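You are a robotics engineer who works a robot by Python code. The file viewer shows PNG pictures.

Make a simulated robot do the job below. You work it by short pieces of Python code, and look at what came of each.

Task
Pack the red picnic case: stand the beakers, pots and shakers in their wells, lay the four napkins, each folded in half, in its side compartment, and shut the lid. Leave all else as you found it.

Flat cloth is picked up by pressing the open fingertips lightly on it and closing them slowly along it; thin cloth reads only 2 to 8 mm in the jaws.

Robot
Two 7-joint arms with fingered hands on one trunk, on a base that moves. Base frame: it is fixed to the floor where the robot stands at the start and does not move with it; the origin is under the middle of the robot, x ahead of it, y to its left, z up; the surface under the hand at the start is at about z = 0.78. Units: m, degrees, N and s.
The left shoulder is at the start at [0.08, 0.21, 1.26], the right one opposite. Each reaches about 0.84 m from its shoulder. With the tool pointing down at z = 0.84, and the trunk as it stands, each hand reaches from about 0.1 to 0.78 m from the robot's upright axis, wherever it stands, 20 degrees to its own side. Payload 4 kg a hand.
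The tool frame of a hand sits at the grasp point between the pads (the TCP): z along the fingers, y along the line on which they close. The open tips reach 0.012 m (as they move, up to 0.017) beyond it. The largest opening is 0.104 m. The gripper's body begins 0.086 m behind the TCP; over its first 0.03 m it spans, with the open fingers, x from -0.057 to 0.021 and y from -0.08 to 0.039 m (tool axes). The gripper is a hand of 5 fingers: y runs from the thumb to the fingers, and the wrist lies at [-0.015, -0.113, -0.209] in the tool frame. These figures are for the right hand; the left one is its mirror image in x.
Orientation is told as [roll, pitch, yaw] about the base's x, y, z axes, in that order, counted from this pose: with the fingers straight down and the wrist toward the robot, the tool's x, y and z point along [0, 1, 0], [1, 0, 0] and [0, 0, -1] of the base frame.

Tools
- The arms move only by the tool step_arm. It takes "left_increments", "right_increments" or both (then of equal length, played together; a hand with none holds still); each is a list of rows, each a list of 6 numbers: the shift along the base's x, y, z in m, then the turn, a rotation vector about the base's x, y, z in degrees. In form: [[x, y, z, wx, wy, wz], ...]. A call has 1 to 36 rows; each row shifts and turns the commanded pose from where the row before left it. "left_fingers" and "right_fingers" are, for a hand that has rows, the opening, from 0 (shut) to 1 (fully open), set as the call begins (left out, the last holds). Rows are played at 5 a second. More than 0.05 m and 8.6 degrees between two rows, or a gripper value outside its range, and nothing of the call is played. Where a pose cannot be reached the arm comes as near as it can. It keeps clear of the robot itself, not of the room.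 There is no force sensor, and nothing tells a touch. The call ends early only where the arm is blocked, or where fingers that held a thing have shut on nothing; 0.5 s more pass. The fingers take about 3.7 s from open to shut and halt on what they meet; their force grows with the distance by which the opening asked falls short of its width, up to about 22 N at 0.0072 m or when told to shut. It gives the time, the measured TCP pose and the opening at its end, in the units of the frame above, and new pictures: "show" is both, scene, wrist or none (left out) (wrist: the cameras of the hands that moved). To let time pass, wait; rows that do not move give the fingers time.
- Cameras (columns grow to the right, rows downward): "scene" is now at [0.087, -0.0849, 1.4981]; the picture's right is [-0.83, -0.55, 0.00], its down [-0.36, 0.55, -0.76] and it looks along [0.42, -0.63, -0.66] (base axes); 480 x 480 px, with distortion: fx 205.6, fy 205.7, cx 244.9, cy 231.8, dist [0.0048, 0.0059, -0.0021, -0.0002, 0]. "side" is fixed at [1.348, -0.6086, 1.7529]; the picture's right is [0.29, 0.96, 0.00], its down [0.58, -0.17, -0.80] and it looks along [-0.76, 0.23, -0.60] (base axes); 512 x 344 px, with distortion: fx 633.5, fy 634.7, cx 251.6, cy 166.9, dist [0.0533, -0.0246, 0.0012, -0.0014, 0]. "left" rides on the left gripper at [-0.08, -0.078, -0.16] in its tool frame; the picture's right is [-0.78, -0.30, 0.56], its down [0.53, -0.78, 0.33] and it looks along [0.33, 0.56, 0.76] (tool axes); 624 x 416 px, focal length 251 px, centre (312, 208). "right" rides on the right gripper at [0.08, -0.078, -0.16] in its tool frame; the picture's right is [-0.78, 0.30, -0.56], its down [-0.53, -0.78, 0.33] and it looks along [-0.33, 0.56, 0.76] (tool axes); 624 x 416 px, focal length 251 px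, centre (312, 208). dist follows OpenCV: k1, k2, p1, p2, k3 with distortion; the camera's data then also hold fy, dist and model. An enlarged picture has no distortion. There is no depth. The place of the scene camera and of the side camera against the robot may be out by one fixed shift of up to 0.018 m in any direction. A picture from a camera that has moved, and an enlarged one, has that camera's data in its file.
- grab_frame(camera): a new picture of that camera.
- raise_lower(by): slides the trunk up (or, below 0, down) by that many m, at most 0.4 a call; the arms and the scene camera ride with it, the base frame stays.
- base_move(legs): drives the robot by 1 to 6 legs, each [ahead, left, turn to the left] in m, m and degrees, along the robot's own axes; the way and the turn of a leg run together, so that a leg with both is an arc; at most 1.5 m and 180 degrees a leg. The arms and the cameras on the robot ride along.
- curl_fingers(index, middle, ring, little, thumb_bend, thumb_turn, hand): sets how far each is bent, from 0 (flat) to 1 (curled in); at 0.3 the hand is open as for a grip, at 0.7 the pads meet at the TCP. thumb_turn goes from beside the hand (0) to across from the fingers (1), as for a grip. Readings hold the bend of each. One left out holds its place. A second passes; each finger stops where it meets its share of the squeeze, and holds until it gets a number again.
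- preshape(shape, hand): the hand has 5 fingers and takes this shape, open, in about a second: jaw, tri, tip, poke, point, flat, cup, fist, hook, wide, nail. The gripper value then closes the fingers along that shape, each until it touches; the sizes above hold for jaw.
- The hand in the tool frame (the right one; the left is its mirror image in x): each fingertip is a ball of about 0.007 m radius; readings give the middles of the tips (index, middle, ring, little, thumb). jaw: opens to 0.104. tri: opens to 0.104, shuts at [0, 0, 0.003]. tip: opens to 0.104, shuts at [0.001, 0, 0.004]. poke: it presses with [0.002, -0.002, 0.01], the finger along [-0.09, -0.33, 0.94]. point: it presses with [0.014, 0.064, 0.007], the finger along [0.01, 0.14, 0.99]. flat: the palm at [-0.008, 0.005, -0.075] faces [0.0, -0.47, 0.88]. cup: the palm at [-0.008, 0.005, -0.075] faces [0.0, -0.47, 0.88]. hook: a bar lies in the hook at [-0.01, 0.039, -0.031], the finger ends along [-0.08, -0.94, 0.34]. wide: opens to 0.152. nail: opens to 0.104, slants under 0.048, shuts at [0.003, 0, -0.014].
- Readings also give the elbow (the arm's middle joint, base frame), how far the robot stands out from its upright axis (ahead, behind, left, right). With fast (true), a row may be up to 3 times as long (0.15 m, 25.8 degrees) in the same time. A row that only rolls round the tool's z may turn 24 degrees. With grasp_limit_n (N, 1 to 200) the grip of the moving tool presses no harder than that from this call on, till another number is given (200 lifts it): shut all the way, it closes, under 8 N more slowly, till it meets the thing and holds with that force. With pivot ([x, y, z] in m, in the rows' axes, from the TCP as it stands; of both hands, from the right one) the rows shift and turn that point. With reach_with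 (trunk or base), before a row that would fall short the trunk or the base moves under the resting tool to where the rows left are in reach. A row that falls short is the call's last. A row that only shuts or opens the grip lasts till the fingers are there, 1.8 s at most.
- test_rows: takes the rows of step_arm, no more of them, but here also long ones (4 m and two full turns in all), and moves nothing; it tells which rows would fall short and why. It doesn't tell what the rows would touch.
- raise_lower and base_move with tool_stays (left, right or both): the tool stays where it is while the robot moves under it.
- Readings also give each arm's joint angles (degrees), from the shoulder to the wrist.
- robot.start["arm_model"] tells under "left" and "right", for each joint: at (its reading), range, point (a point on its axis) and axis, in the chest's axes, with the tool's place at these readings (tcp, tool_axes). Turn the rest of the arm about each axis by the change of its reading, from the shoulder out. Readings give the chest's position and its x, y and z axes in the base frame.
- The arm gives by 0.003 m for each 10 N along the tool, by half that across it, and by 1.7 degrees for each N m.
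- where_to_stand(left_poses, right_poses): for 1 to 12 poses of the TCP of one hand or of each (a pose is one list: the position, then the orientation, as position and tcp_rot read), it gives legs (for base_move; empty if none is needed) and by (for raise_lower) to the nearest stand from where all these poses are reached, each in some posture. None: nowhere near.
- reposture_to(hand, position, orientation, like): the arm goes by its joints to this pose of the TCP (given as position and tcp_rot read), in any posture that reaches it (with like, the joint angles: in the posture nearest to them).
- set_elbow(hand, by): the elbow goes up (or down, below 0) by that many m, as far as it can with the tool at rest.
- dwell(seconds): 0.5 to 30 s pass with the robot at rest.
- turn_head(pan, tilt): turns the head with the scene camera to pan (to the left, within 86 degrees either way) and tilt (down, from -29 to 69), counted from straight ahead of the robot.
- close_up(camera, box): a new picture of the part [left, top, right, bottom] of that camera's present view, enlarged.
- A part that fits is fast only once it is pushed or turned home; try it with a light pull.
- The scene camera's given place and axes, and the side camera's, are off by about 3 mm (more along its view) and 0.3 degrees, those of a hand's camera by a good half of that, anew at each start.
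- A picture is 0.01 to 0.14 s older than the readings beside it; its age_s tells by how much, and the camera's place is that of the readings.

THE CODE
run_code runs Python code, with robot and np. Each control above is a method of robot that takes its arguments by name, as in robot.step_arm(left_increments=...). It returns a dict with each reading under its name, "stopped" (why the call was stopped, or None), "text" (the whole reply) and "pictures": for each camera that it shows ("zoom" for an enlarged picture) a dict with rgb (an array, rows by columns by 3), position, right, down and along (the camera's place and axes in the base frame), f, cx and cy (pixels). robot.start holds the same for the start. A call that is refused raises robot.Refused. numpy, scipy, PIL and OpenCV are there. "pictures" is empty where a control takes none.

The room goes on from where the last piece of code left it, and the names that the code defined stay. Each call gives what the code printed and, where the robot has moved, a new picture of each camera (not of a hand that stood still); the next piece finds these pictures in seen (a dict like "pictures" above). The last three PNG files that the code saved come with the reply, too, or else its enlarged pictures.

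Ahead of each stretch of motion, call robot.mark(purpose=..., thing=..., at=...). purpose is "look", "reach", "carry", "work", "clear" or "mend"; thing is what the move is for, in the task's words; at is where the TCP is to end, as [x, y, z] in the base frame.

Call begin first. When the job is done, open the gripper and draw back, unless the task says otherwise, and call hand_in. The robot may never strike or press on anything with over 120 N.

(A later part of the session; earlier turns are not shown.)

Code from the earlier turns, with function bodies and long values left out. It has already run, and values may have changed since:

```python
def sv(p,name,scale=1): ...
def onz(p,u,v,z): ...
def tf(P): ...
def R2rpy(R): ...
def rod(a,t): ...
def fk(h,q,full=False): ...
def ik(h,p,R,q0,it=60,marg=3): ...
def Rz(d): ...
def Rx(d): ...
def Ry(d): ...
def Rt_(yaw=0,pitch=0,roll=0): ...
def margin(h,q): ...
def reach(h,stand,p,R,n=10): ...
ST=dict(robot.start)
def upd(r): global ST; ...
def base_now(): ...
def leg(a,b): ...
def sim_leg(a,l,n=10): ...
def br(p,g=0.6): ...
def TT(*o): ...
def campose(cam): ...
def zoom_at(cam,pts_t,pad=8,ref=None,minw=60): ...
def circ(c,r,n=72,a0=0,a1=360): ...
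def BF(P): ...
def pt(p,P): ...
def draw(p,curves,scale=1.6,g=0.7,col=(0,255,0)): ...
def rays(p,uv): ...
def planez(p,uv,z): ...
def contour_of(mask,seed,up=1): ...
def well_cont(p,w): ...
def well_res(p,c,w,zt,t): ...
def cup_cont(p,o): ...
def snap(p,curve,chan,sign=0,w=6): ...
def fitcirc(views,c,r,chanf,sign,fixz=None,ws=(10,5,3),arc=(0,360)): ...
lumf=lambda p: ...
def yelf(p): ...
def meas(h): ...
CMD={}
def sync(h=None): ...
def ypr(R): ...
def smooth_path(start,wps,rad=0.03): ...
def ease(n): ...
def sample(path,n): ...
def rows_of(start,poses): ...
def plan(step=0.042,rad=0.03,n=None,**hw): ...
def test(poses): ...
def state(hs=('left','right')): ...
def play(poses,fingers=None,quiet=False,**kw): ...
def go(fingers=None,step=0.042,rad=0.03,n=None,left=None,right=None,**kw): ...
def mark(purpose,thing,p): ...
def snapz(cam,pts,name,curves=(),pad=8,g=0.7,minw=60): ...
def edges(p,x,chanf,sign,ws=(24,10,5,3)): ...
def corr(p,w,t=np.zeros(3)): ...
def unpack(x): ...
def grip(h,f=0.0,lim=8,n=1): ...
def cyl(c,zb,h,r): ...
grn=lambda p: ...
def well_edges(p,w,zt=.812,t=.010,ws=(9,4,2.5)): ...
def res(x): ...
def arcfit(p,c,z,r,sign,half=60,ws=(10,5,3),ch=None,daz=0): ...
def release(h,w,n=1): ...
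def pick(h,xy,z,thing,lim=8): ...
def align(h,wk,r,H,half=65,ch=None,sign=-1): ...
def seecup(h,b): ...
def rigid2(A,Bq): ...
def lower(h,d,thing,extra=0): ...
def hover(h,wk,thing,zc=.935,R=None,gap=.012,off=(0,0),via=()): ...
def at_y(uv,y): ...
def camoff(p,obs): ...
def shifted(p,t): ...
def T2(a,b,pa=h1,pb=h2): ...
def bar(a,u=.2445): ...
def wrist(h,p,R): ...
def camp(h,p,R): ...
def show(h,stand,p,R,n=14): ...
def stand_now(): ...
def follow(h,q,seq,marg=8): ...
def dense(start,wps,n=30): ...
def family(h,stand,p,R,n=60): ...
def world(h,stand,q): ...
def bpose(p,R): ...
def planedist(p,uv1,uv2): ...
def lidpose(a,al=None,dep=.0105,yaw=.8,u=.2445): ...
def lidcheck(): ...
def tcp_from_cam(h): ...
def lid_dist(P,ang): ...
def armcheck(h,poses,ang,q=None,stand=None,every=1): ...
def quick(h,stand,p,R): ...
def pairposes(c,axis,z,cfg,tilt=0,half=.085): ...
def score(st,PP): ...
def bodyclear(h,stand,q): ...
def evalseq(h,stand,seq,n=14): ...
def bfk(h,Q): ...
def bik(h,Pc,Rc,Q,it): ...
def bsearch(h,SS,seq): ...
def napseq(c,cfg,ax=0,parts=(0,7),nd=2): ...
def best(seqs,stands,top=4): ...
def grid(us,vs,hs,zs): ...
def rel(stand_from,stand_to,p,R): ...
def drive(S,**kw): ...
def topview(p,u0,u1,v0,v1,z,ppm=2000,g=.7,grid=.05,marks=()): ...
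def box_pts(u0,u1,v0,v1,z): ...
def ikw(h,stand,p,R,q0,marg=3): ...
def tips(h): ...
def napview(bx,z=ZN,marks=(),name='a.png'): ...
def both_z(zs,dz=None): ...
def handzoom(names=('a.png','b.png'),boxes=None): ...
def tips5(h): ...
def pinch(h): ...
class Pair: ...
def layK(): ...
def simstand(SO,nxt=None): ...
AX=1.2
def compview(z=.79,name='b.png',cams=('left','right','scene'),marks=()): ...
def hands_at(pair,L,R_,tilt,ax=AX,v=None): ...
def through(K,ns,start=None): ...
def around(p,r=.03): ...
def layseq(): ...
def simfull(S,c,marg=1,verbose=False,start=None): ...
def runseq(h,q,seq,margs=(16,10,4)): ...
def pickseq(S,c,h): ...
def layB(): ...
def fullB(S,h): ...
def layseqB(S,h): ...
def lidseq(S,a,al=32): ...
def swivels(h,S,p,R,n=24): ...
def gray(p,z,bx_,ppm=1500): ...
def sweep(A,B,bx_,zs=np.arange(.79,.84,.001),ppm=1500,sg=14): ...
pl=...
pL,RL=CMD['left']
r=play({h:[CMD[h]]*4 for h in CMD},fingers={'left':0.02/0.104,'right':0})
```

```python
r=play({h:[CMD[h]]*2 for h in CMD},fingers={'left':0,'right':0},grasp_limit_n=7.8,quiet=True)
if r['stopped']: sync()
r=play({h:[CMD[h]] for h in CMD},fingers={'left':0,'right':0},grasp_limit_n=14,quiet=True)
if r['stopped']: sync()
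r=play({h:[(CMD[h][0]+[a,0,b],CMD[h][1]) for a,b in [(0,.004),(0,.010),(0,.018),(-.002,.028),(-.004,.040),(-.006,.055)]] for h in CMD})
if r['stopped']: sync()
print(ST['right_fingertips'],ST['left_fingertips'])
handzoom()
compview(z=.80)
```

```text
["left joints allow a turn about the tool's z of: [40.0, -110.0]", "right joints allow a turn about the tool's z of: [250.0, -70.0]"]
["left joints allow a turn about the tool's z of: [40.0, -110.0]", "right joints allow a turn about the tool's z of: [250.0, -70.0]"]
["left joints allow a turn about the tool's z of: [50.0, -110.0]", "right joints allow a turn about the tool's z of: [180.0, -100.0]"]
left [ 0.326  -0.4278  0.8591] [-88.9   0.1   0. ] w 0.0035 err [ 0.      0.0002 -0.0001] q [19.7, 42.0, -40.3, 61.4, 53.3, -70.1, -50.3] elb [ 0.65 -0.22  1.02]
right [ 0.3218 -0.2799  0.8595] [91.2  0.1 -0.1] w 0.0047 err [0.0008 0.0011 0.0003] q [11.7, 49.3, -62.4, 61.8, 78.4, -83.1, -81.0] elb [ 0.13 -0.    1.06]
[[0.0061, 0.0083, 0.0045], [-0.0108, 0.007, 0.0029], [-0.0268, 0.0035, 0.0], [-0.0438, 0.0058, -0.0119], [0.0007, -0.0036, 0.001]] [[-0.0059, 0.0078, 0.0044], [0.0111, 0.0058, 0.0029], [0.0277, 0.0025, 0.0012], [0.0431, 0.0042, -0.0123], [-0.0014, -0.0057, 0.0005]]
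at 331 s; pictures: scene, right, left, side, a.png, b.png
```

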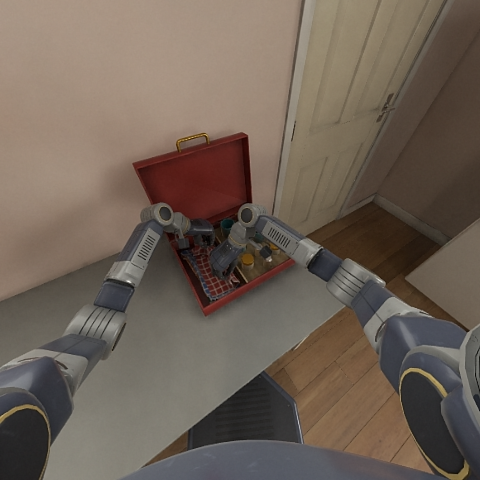

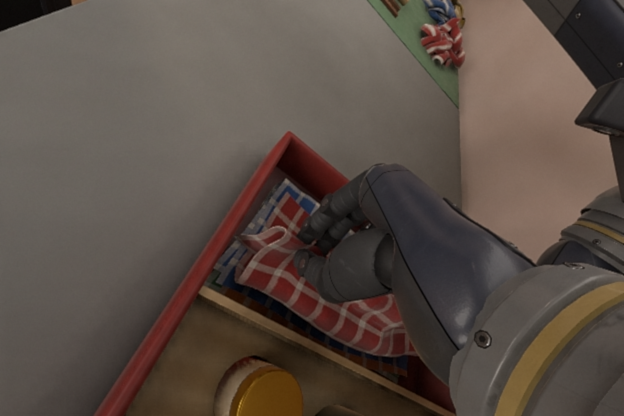

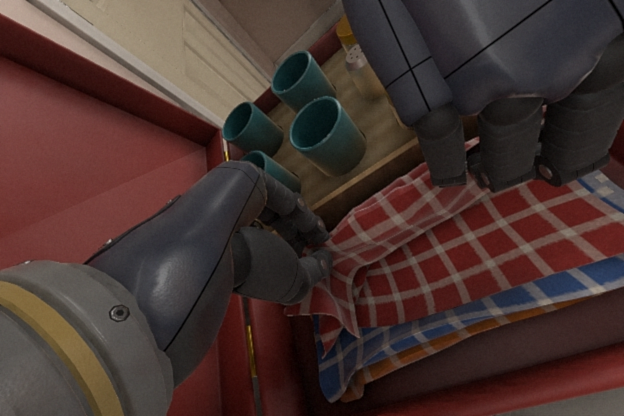

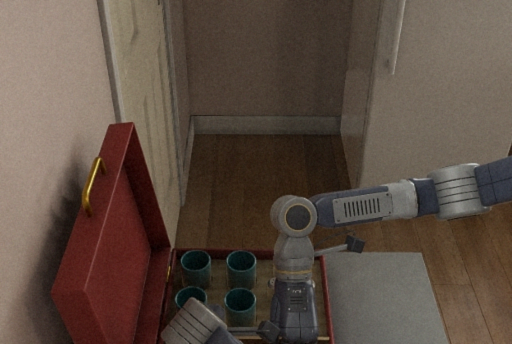

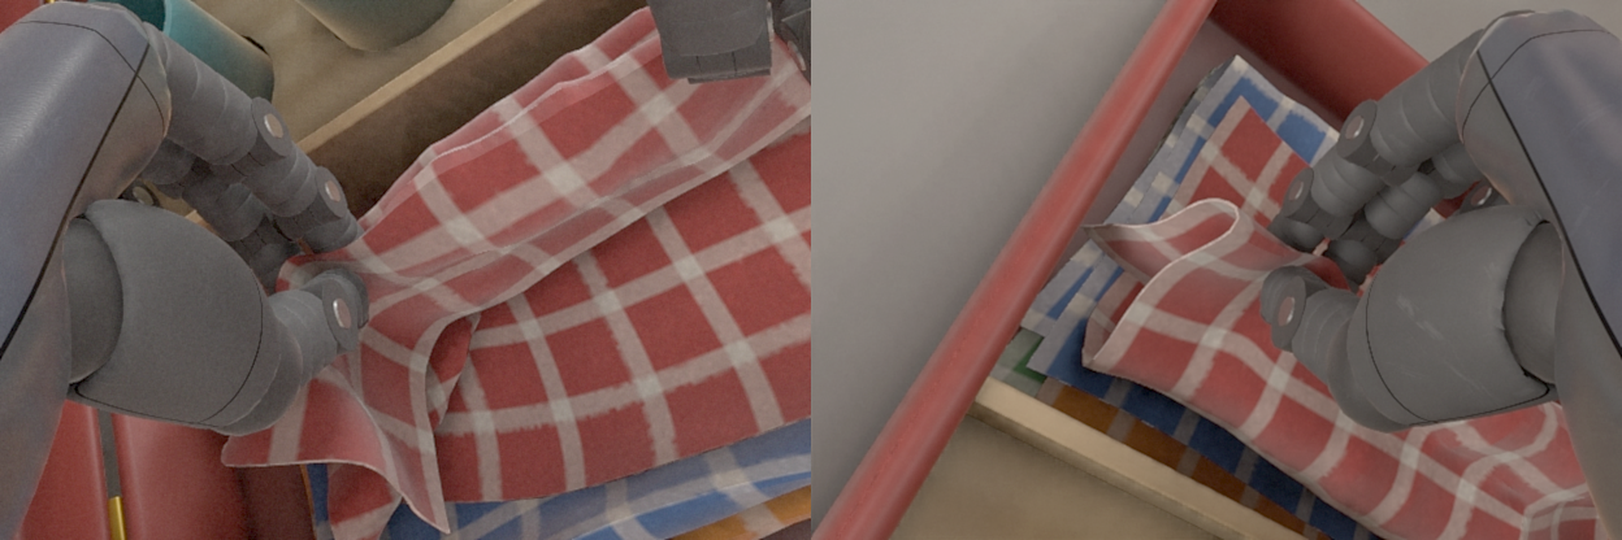

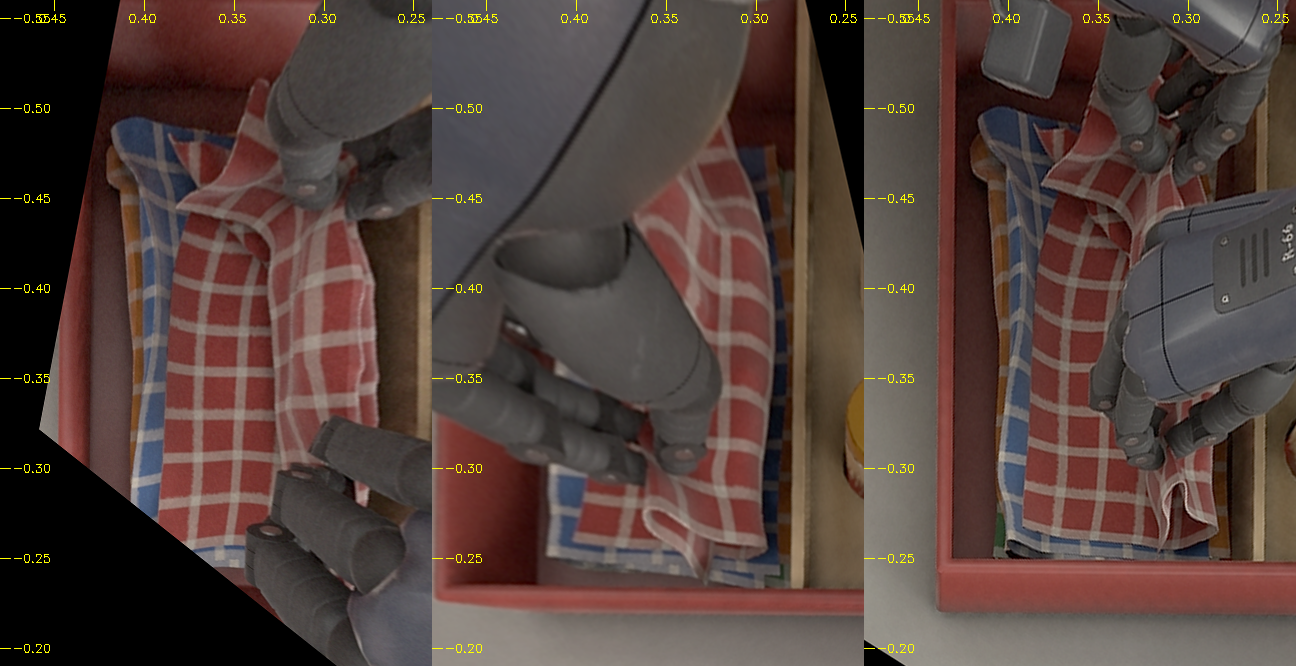

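```python
RL,RR=CMD['left'][1],CMD['right'][1]
vL,vR=-0.436,-0.289
def LR(uL,zL,uR,zR,tl=0,dv=0):
    M=Rz(AX)@Ry(tl)@Rz(-AX)
    return {'left':(np.array([uL,vL+dv,zL]),M@RL),'right':(np.array([uR,vR+dv,zR]),M@RR)}
K=[LR(.338,.91,.334,.915,0,.004),LR(.362,.975,.359,.985,0,.002),LR(.383,1.025,.381,1.037)]
pl=through(K,[3,3,4]);tx=test(pl);print(tx.split('\n')[0]);assert 'every row' in tx,tx
play(pl)
a=campose('left');b=campose('right')
pts=box_pts(.33,.43,-.50,-.22,.80)+box_pts(.33,.43,-.50,-.22,1.0)
sv(br(zoom_at('scene',pts)),'a.png',1.6)
sv(np.vstack([br(a),br(b)]),'b.png',1.3)
```

```text
every row is in reach
["left joints allow a turn about the tool's z of: [80.0, -100.0]", "right joints allow a turn about the tool's z of: [230.0, -110.0]"]
left [ 0.3832 -0.4359  1.0257] [-88.9   0.1   0. ] w 0.0035 err [0.0002 0.0001 0.0007] q [27.3, 53.7, -35.7, 77.9, 59.4, -93.5, -39.2] elb [ 0.67 -0.27  1.07]
right [ 0.3817 -0.2877  1.037 ] [91.2  0.2 -0.1] w 0.0047 err [0.0007 0.0013 0.    ] q [4.0, 65.8, -55.5, 73.0, 86.7, -93.1, -56.9] elb [ 0.13 -0.06  1.12]
at 334 s; pictures: scene, right, left, side, a.png, b.png
```

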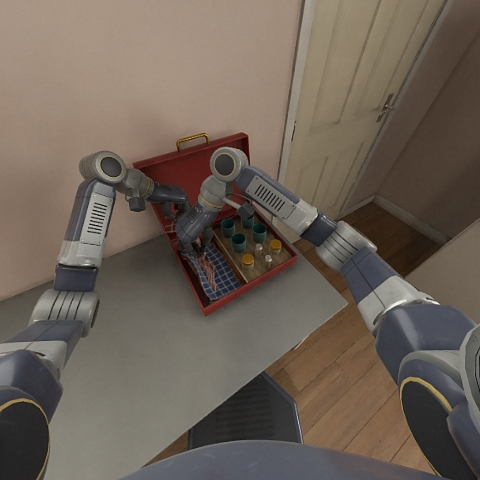

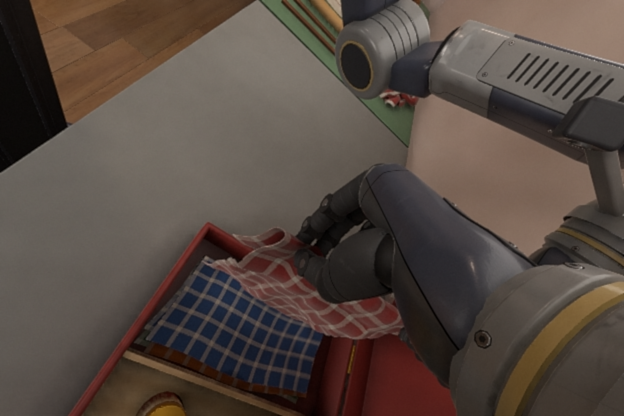

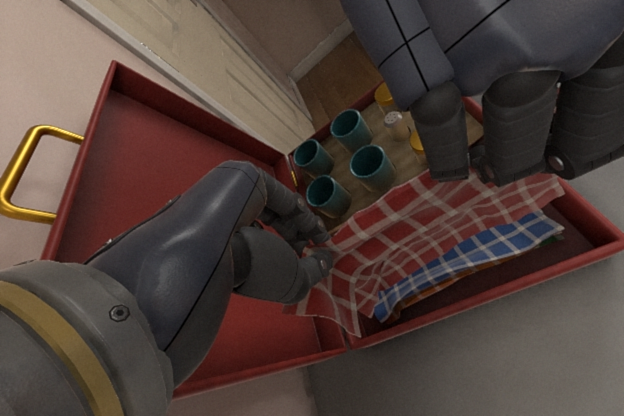

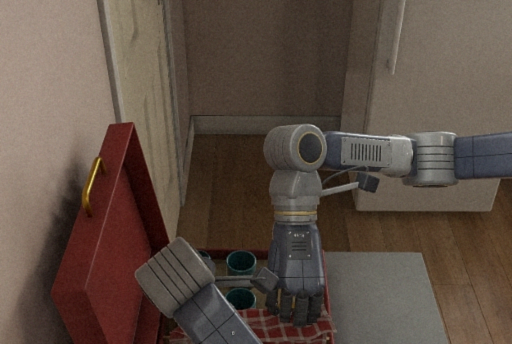

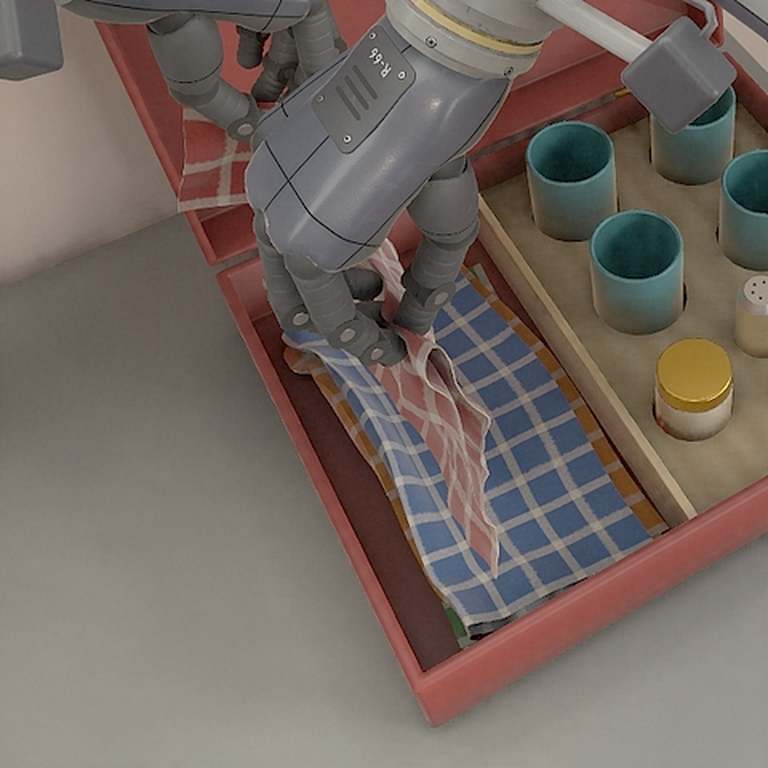

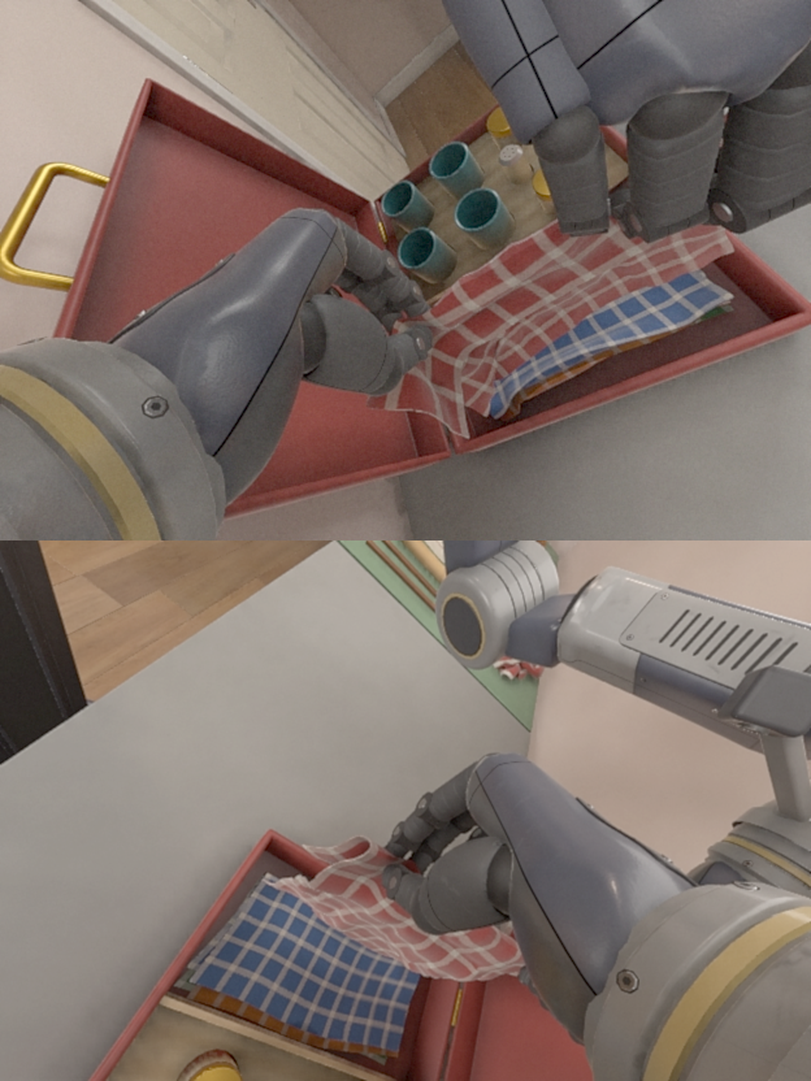

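```python
ph=box_pts(.33,.43,-.50,-.23,.81)+box_pts(.33,.43,-.50,-.23,.86)
Zl=zoom_at('left',ph);Zr=zoom_at('right',ph);Zs=zoom_at('scene',ph)
sv(br(Zl,.6),'a.png',1.8);sv(br(Zr,.6),'b.png',1.8);sv(br(Zs,.6),'c.png',1.8)
```

```text
at 334 s; pictures: a.png, b.png, c.png
```

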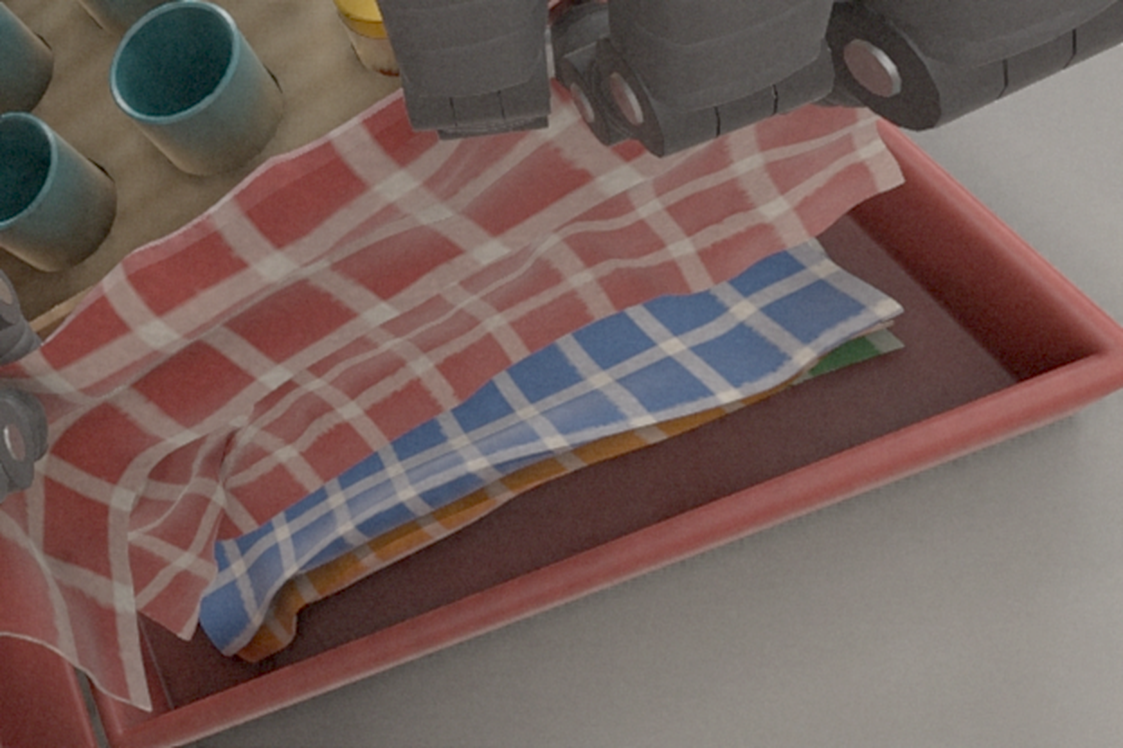

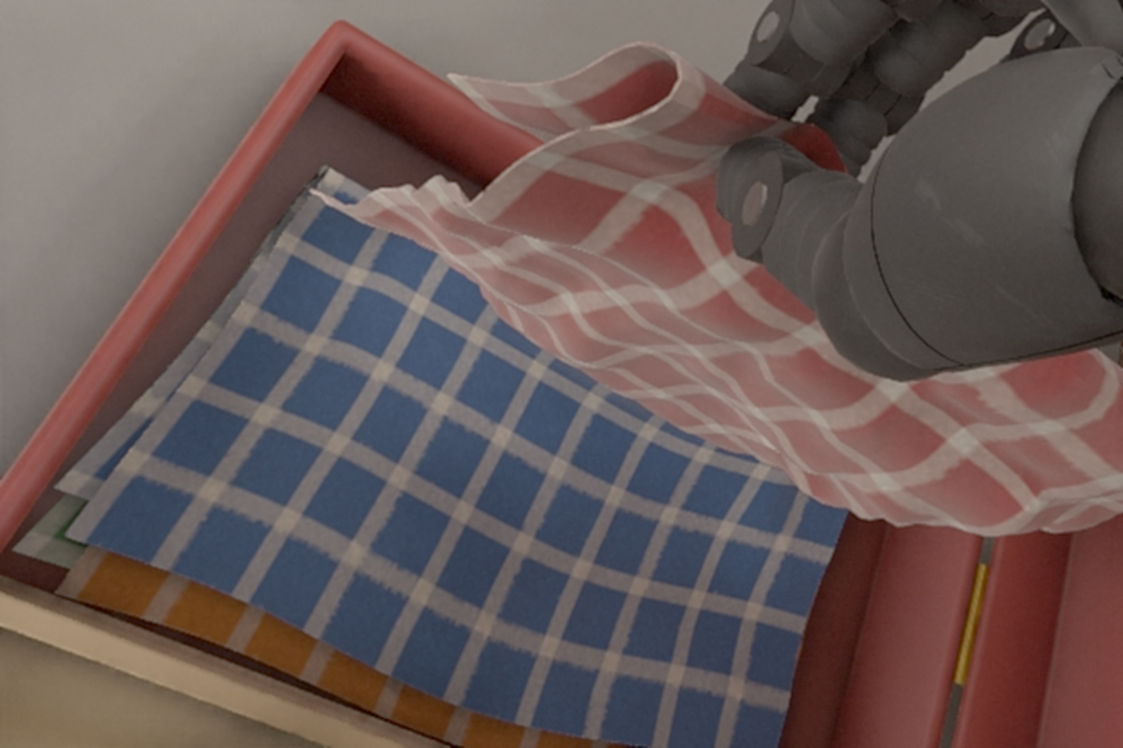

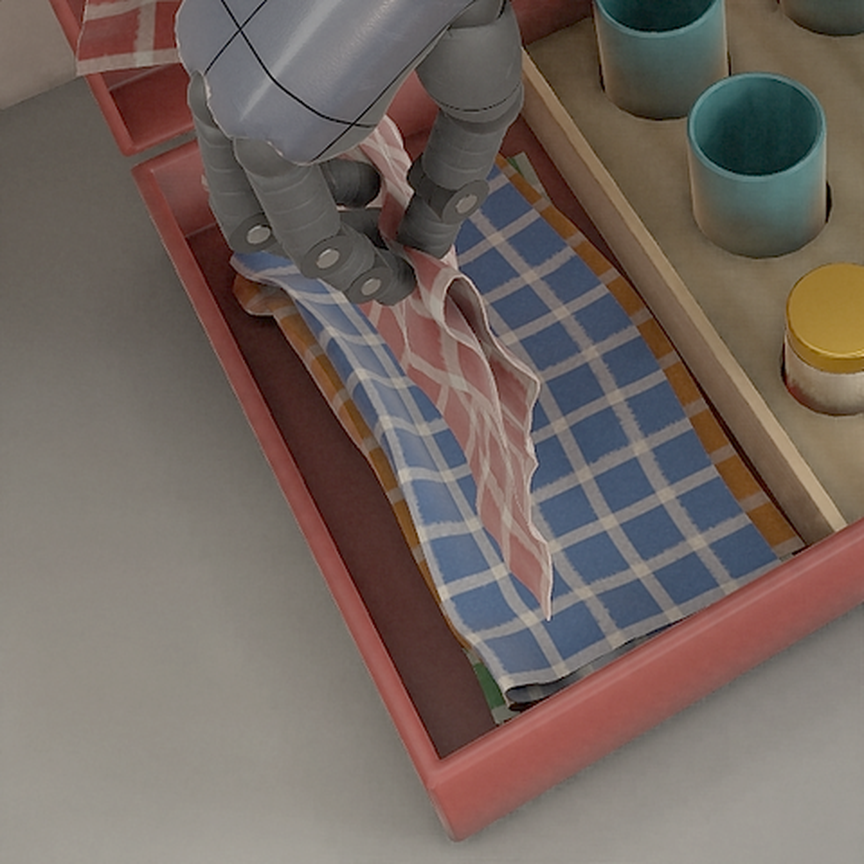

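```python
print(TT((Zl,903/1.8,180/1.8),(Zr,310/1.8,191/1.8)),TT((Zl,903/1.8,180/1.8),(Zs,549/1.8,619/1.8)))
for z in (.825,.835,.845):
    print(z,[tf(onz(Zl,x/1.8,y/1.8,z)).round(3)[:2].tolist() for x,y in [(188,641),(214,578),(218,542),(250,530),(330,480),(395,440),(500,378),(610,315),(715,285),(810,236),(903,180)]])
```

```text
(array([ 0.3823, -0.2401,  0.8684]), [0.0002, 0.0002]) (array([ 0.3829, -0.2423,  0.8746]), [0.0011, 0.0011])
0.825 [[0.411, -0.49], [0.394, -0.471], [0.383, -0.463], [0.384, -0.45], [0.38, -0.415], [0.377, -0.388], [0.374, -0.348], [0.371, -0.309], [0.376, -0.28], [0.375, -0.252], [0.372, -0.224]]
0.835 [[0.412, -0.486], [0.396, -0.467], [0.386, -0.46], [0.386, -0.448], [0.382, -0.414], [0.38, -0.387], [0.376, -0.348], [0.373, -0.31], [0.378, -0.282], [0.377, -0.255], [0.374, -0.228]]
0.845 [[0.413, -0.482], [0.398, -0.464], [0.388, -0.457], [0.388, -0.445], [0.385, -0.412], [0.382, -0.386], [0.378, -0.348], [0.375, -0.311], [0.381, -0.284], [0.38, -0.257], [0.377, -0.231]]
at 334 s; pictures: none, as the robot has not moved
```

```python
K=[LR(.410,1.008,.414,1.014),LR(.398,.988,.402,.992),LR(.370,.965,.372,.969),LR(.340,.942,.341,.946)]
pl=through(K,[3,2,3,3]);tx=test(pl);assert 'every row' in tx,tx
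play(pl)
compview(z=.81)
zl_=robot.close_up(camera='left',box=[280,160,624,390])['pictures']['zoom']
sv(br(zl_,.6),'a.png',1.7)
```

```text
["left joints allow a turn about the tool's z of: [70.0, -100.0]", "right joints allow a turn about the tool's z of: [150.0, -110.0]"]
left [ 0.3402 -0.4355  0.9414] [-88.9   0.2   0. ] w 0.0035 err [ 0.0002  0.0005 -0.0006] q [21.9, 47.5, -38.2, 69.4, 54.5, -81.2, -44.2] elb [ 0.65 -0.25  1.04]
right [ 0.3407 -0.2877  0.9451] [91.1  0.1 -0.1] w 0.0047 err [-0.0003  0.0013 -0.0009] q [9.6, 56.6, -59.7, 68.6, 82.2, -88.7, -70.0] elb [ 0.12 -0.03  1.09]
at 337 s; pictures: scene, right, left, side, b.png, a.png
```

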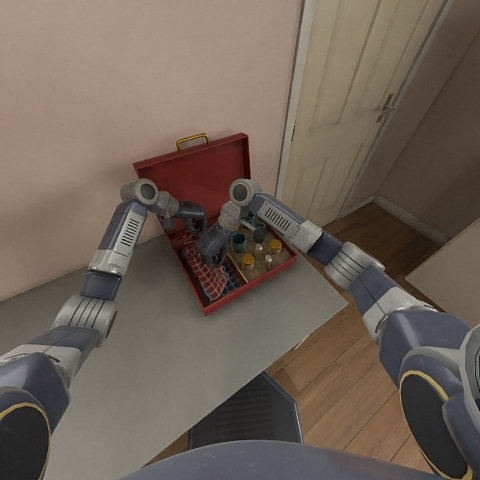

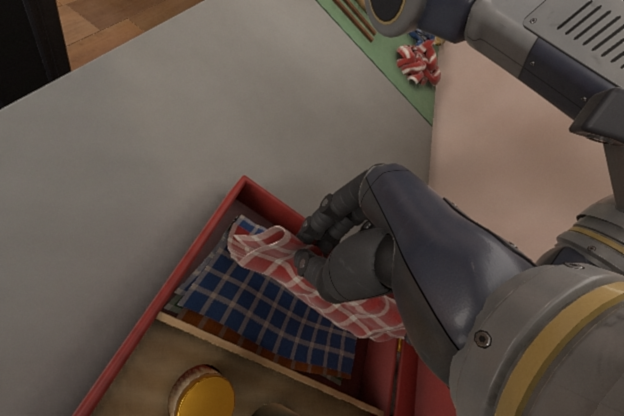

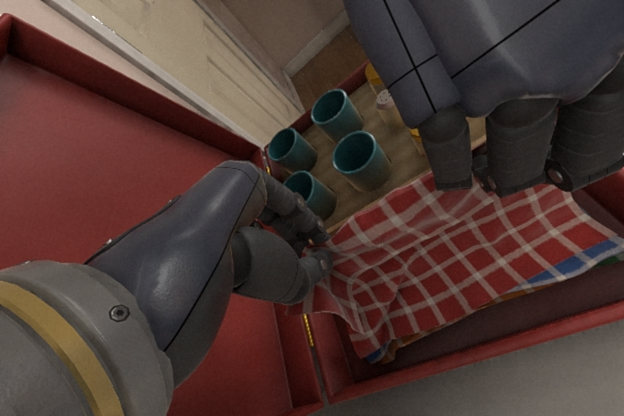

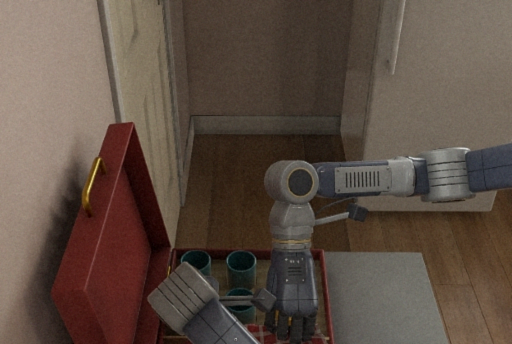

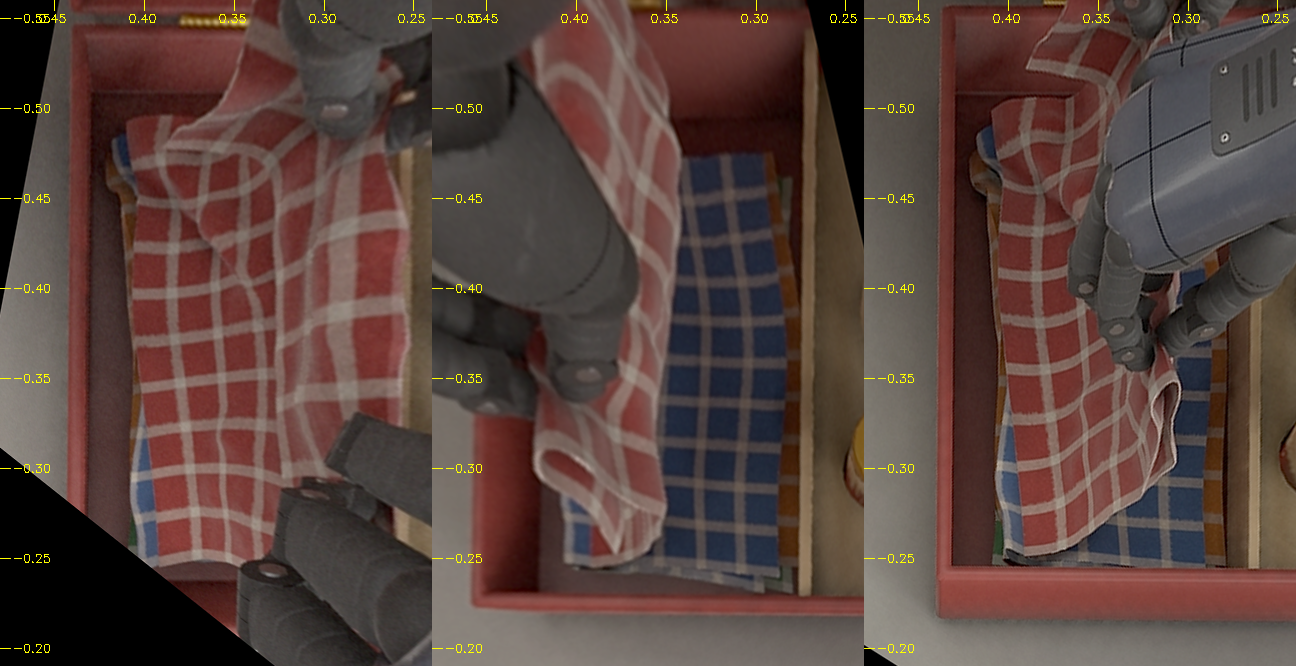

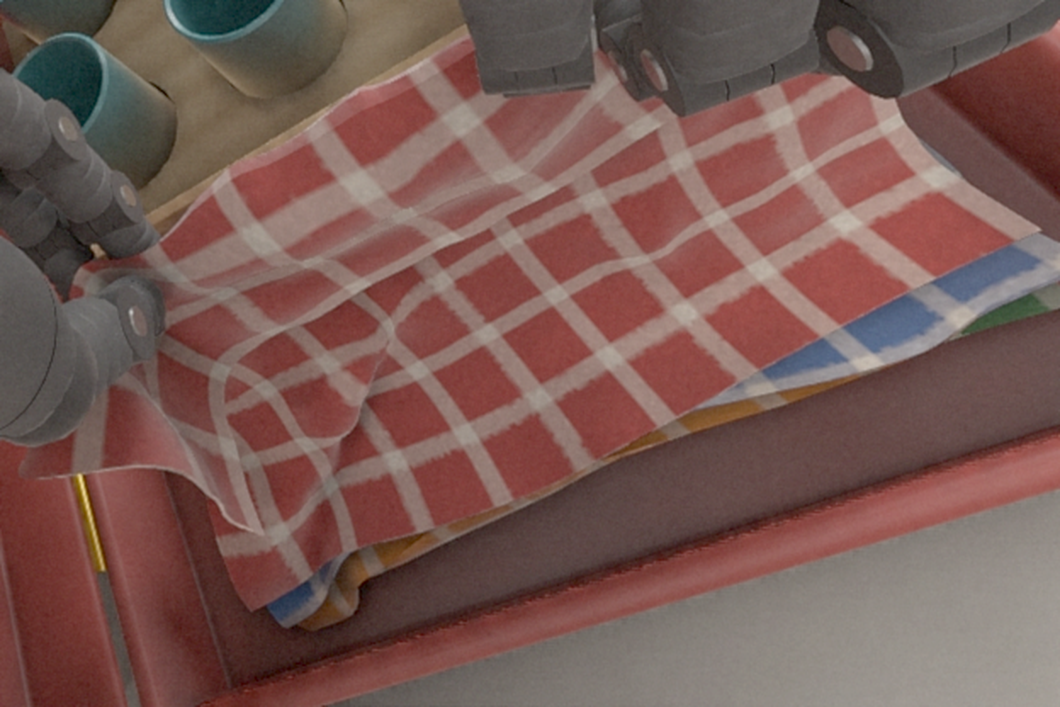

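```python
K=[LR(.315,.930,.321,.930),LR(.304,.902,.306,.900),LR(.318,.878,.319,.874),LR(.350,.873,.351,.867),LR(.378,.872,.380,.866)]
pl=through(K,[2,2,2,2,3]);tx=test(pl);assert 'every row' in tx,tx
play(pl)
compview(z=.81)
zl_=robot.close_up(camera='left',box=[280,160,624,390])['pictures']['zoom']
zr_=robot.close_up(camera='right',box=[150,150,450,350])['pictures']['zoom']
sv(np.vstack([br(zl_,.6),br(zr_,.6)]),'a.png',1.5)
```

```text
["left joints allow a turn about the tool's z of: [70.0, -100.0]", "right joints allow a turn about the tool's z of: [180.0, -90.0]"]
left [ 0.378  -0.4358  0.8717] [-88.9   0.    0. ] w 0.0035 err [-0.      0.0002 -0.0003] q [27.6, 39.7, -39.7, 67.4, 53.8, -76.3, -54.0] elb [ 0.67 -0.21  1.02]
right [ 0.3804 -0.2874  0.8659] [91.2  0.2 -0.1] w 0.0047 err [ 0.0004  0.0016 -0.0001] q [4.3, 50.1, -62.5, 62.1, 78.0, -79.1, -74.3] elb [ 0.15 -0.02  1.06]
at 340 s; pictures: scene, right, left, side, b.png, a.png
```

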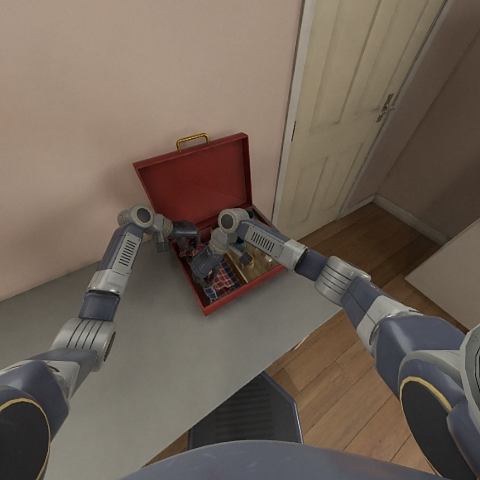

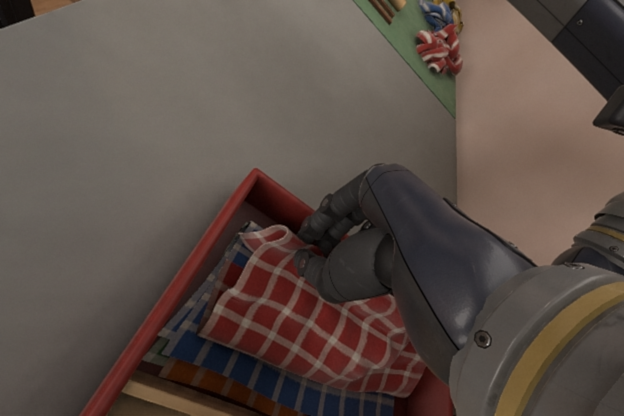

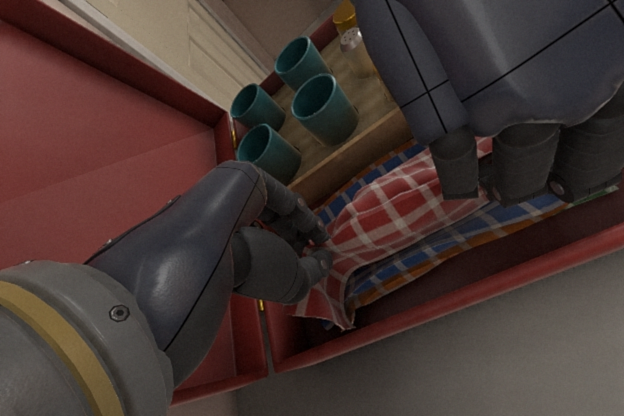

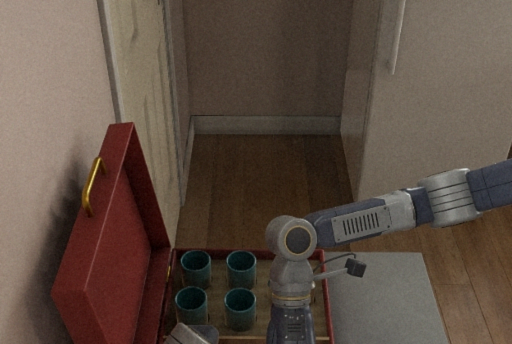

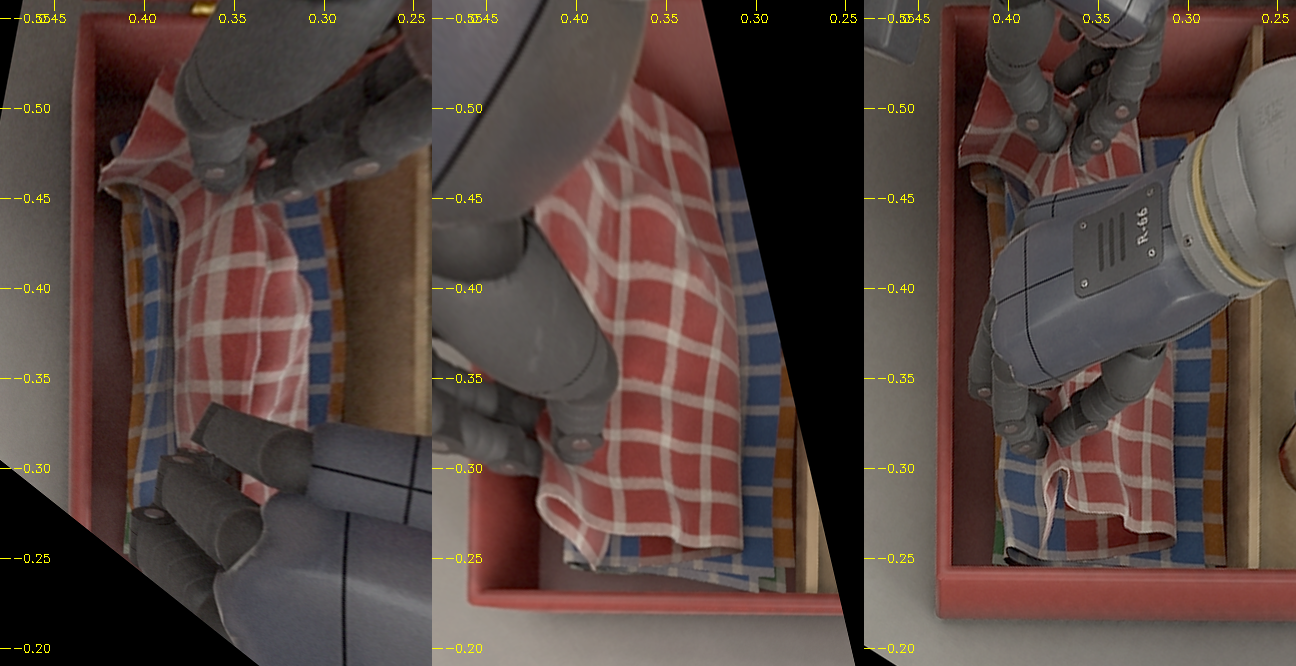

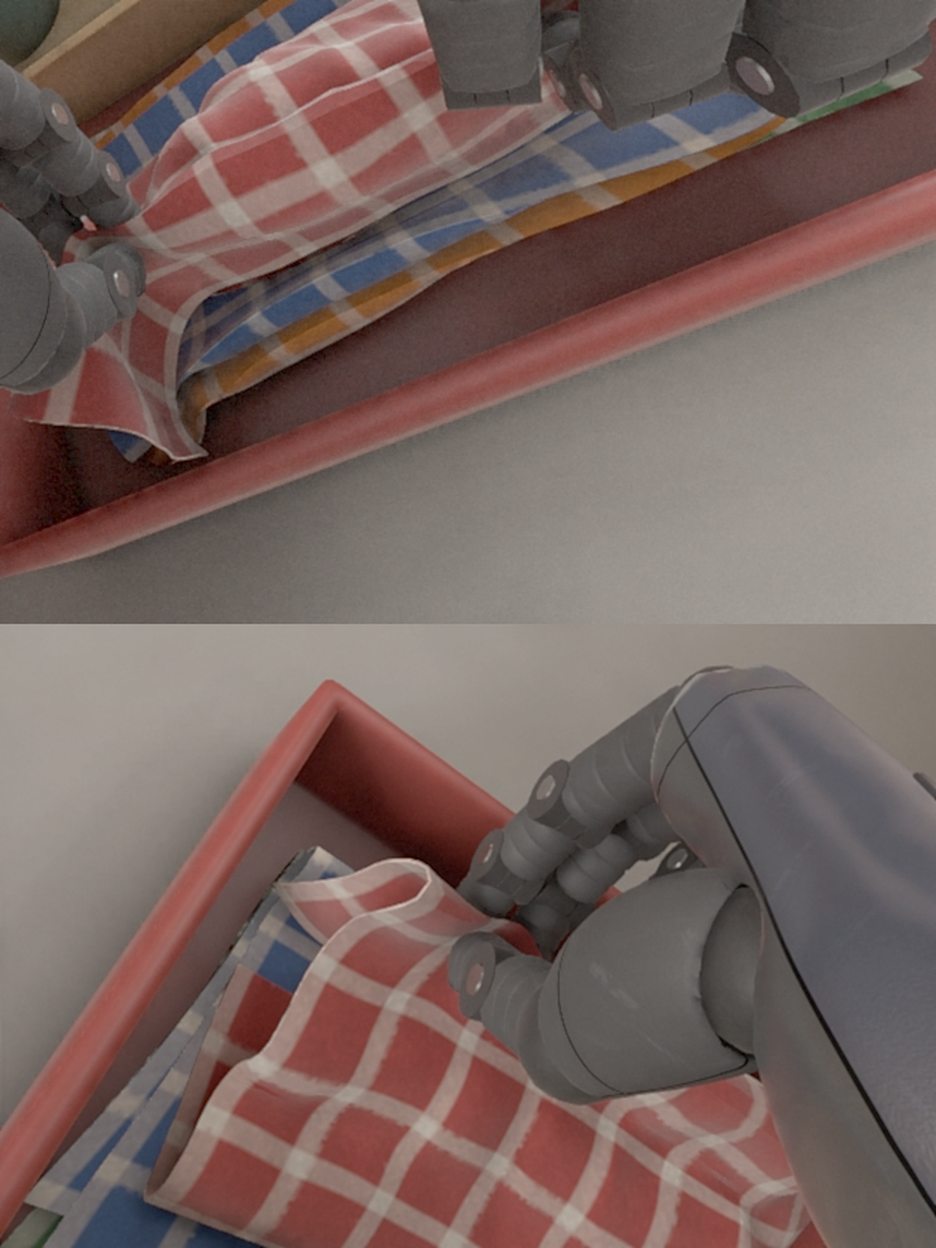

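```python
K=[LR(.366,.925,.364,.922),LR(.376,.985,.372,.985),LR(.392,1.016,.392,1.020),LR(.411,1.010,.415,1.012),LR(.404,.988,.407,.987),LR(.386,.962,.390,.960),LR(.363,.936,.367,.934)]
pl=through(K,[3,3,2,3,2,2,2]);tx=test(pl);assert 'every row' in tx,tx
play(pl)
compview(z=.81)
zl_=robot.close_up(camera='left',box=[280,160,624,390])['pictures']['zoom']
zr_=robot.close_up(camera='right',box=[150,150,450,350])['pictures']['zoom']
sv(np.vstack([br(zl_,.6),br(zr_,.6)]),'a.png',1.5)
```

```text
["left joints allow a turn about the tool's z of: [80.0, -100.0]", "right joints allow a turn about the tool's z of: [150.0, -100.0]"]
left [ 0.3626 -0.4358  0.9363] [-88.9   0.2   0. ] w 0.0035 err [-0.0004  0.0002  0.0003] q [25.4, 45.7, -38.5, 71.8, 54.9, -82.6, -46.1] elb [ 0.67 -0.24  1.04]
right [ 0.3677 -0.2885  0.9334] [91.1  0.1 -0.1] w 0.0047 err [ 0.0007  0.0005 -0.0006] q [6.9, 55.9, -61.1, 68.4, 81.5, -85.5, -68.1] elb [ 0.13 -0.03  1.08]
at 344 s; pictures: scene, right, left, side, b.png, a.png
```

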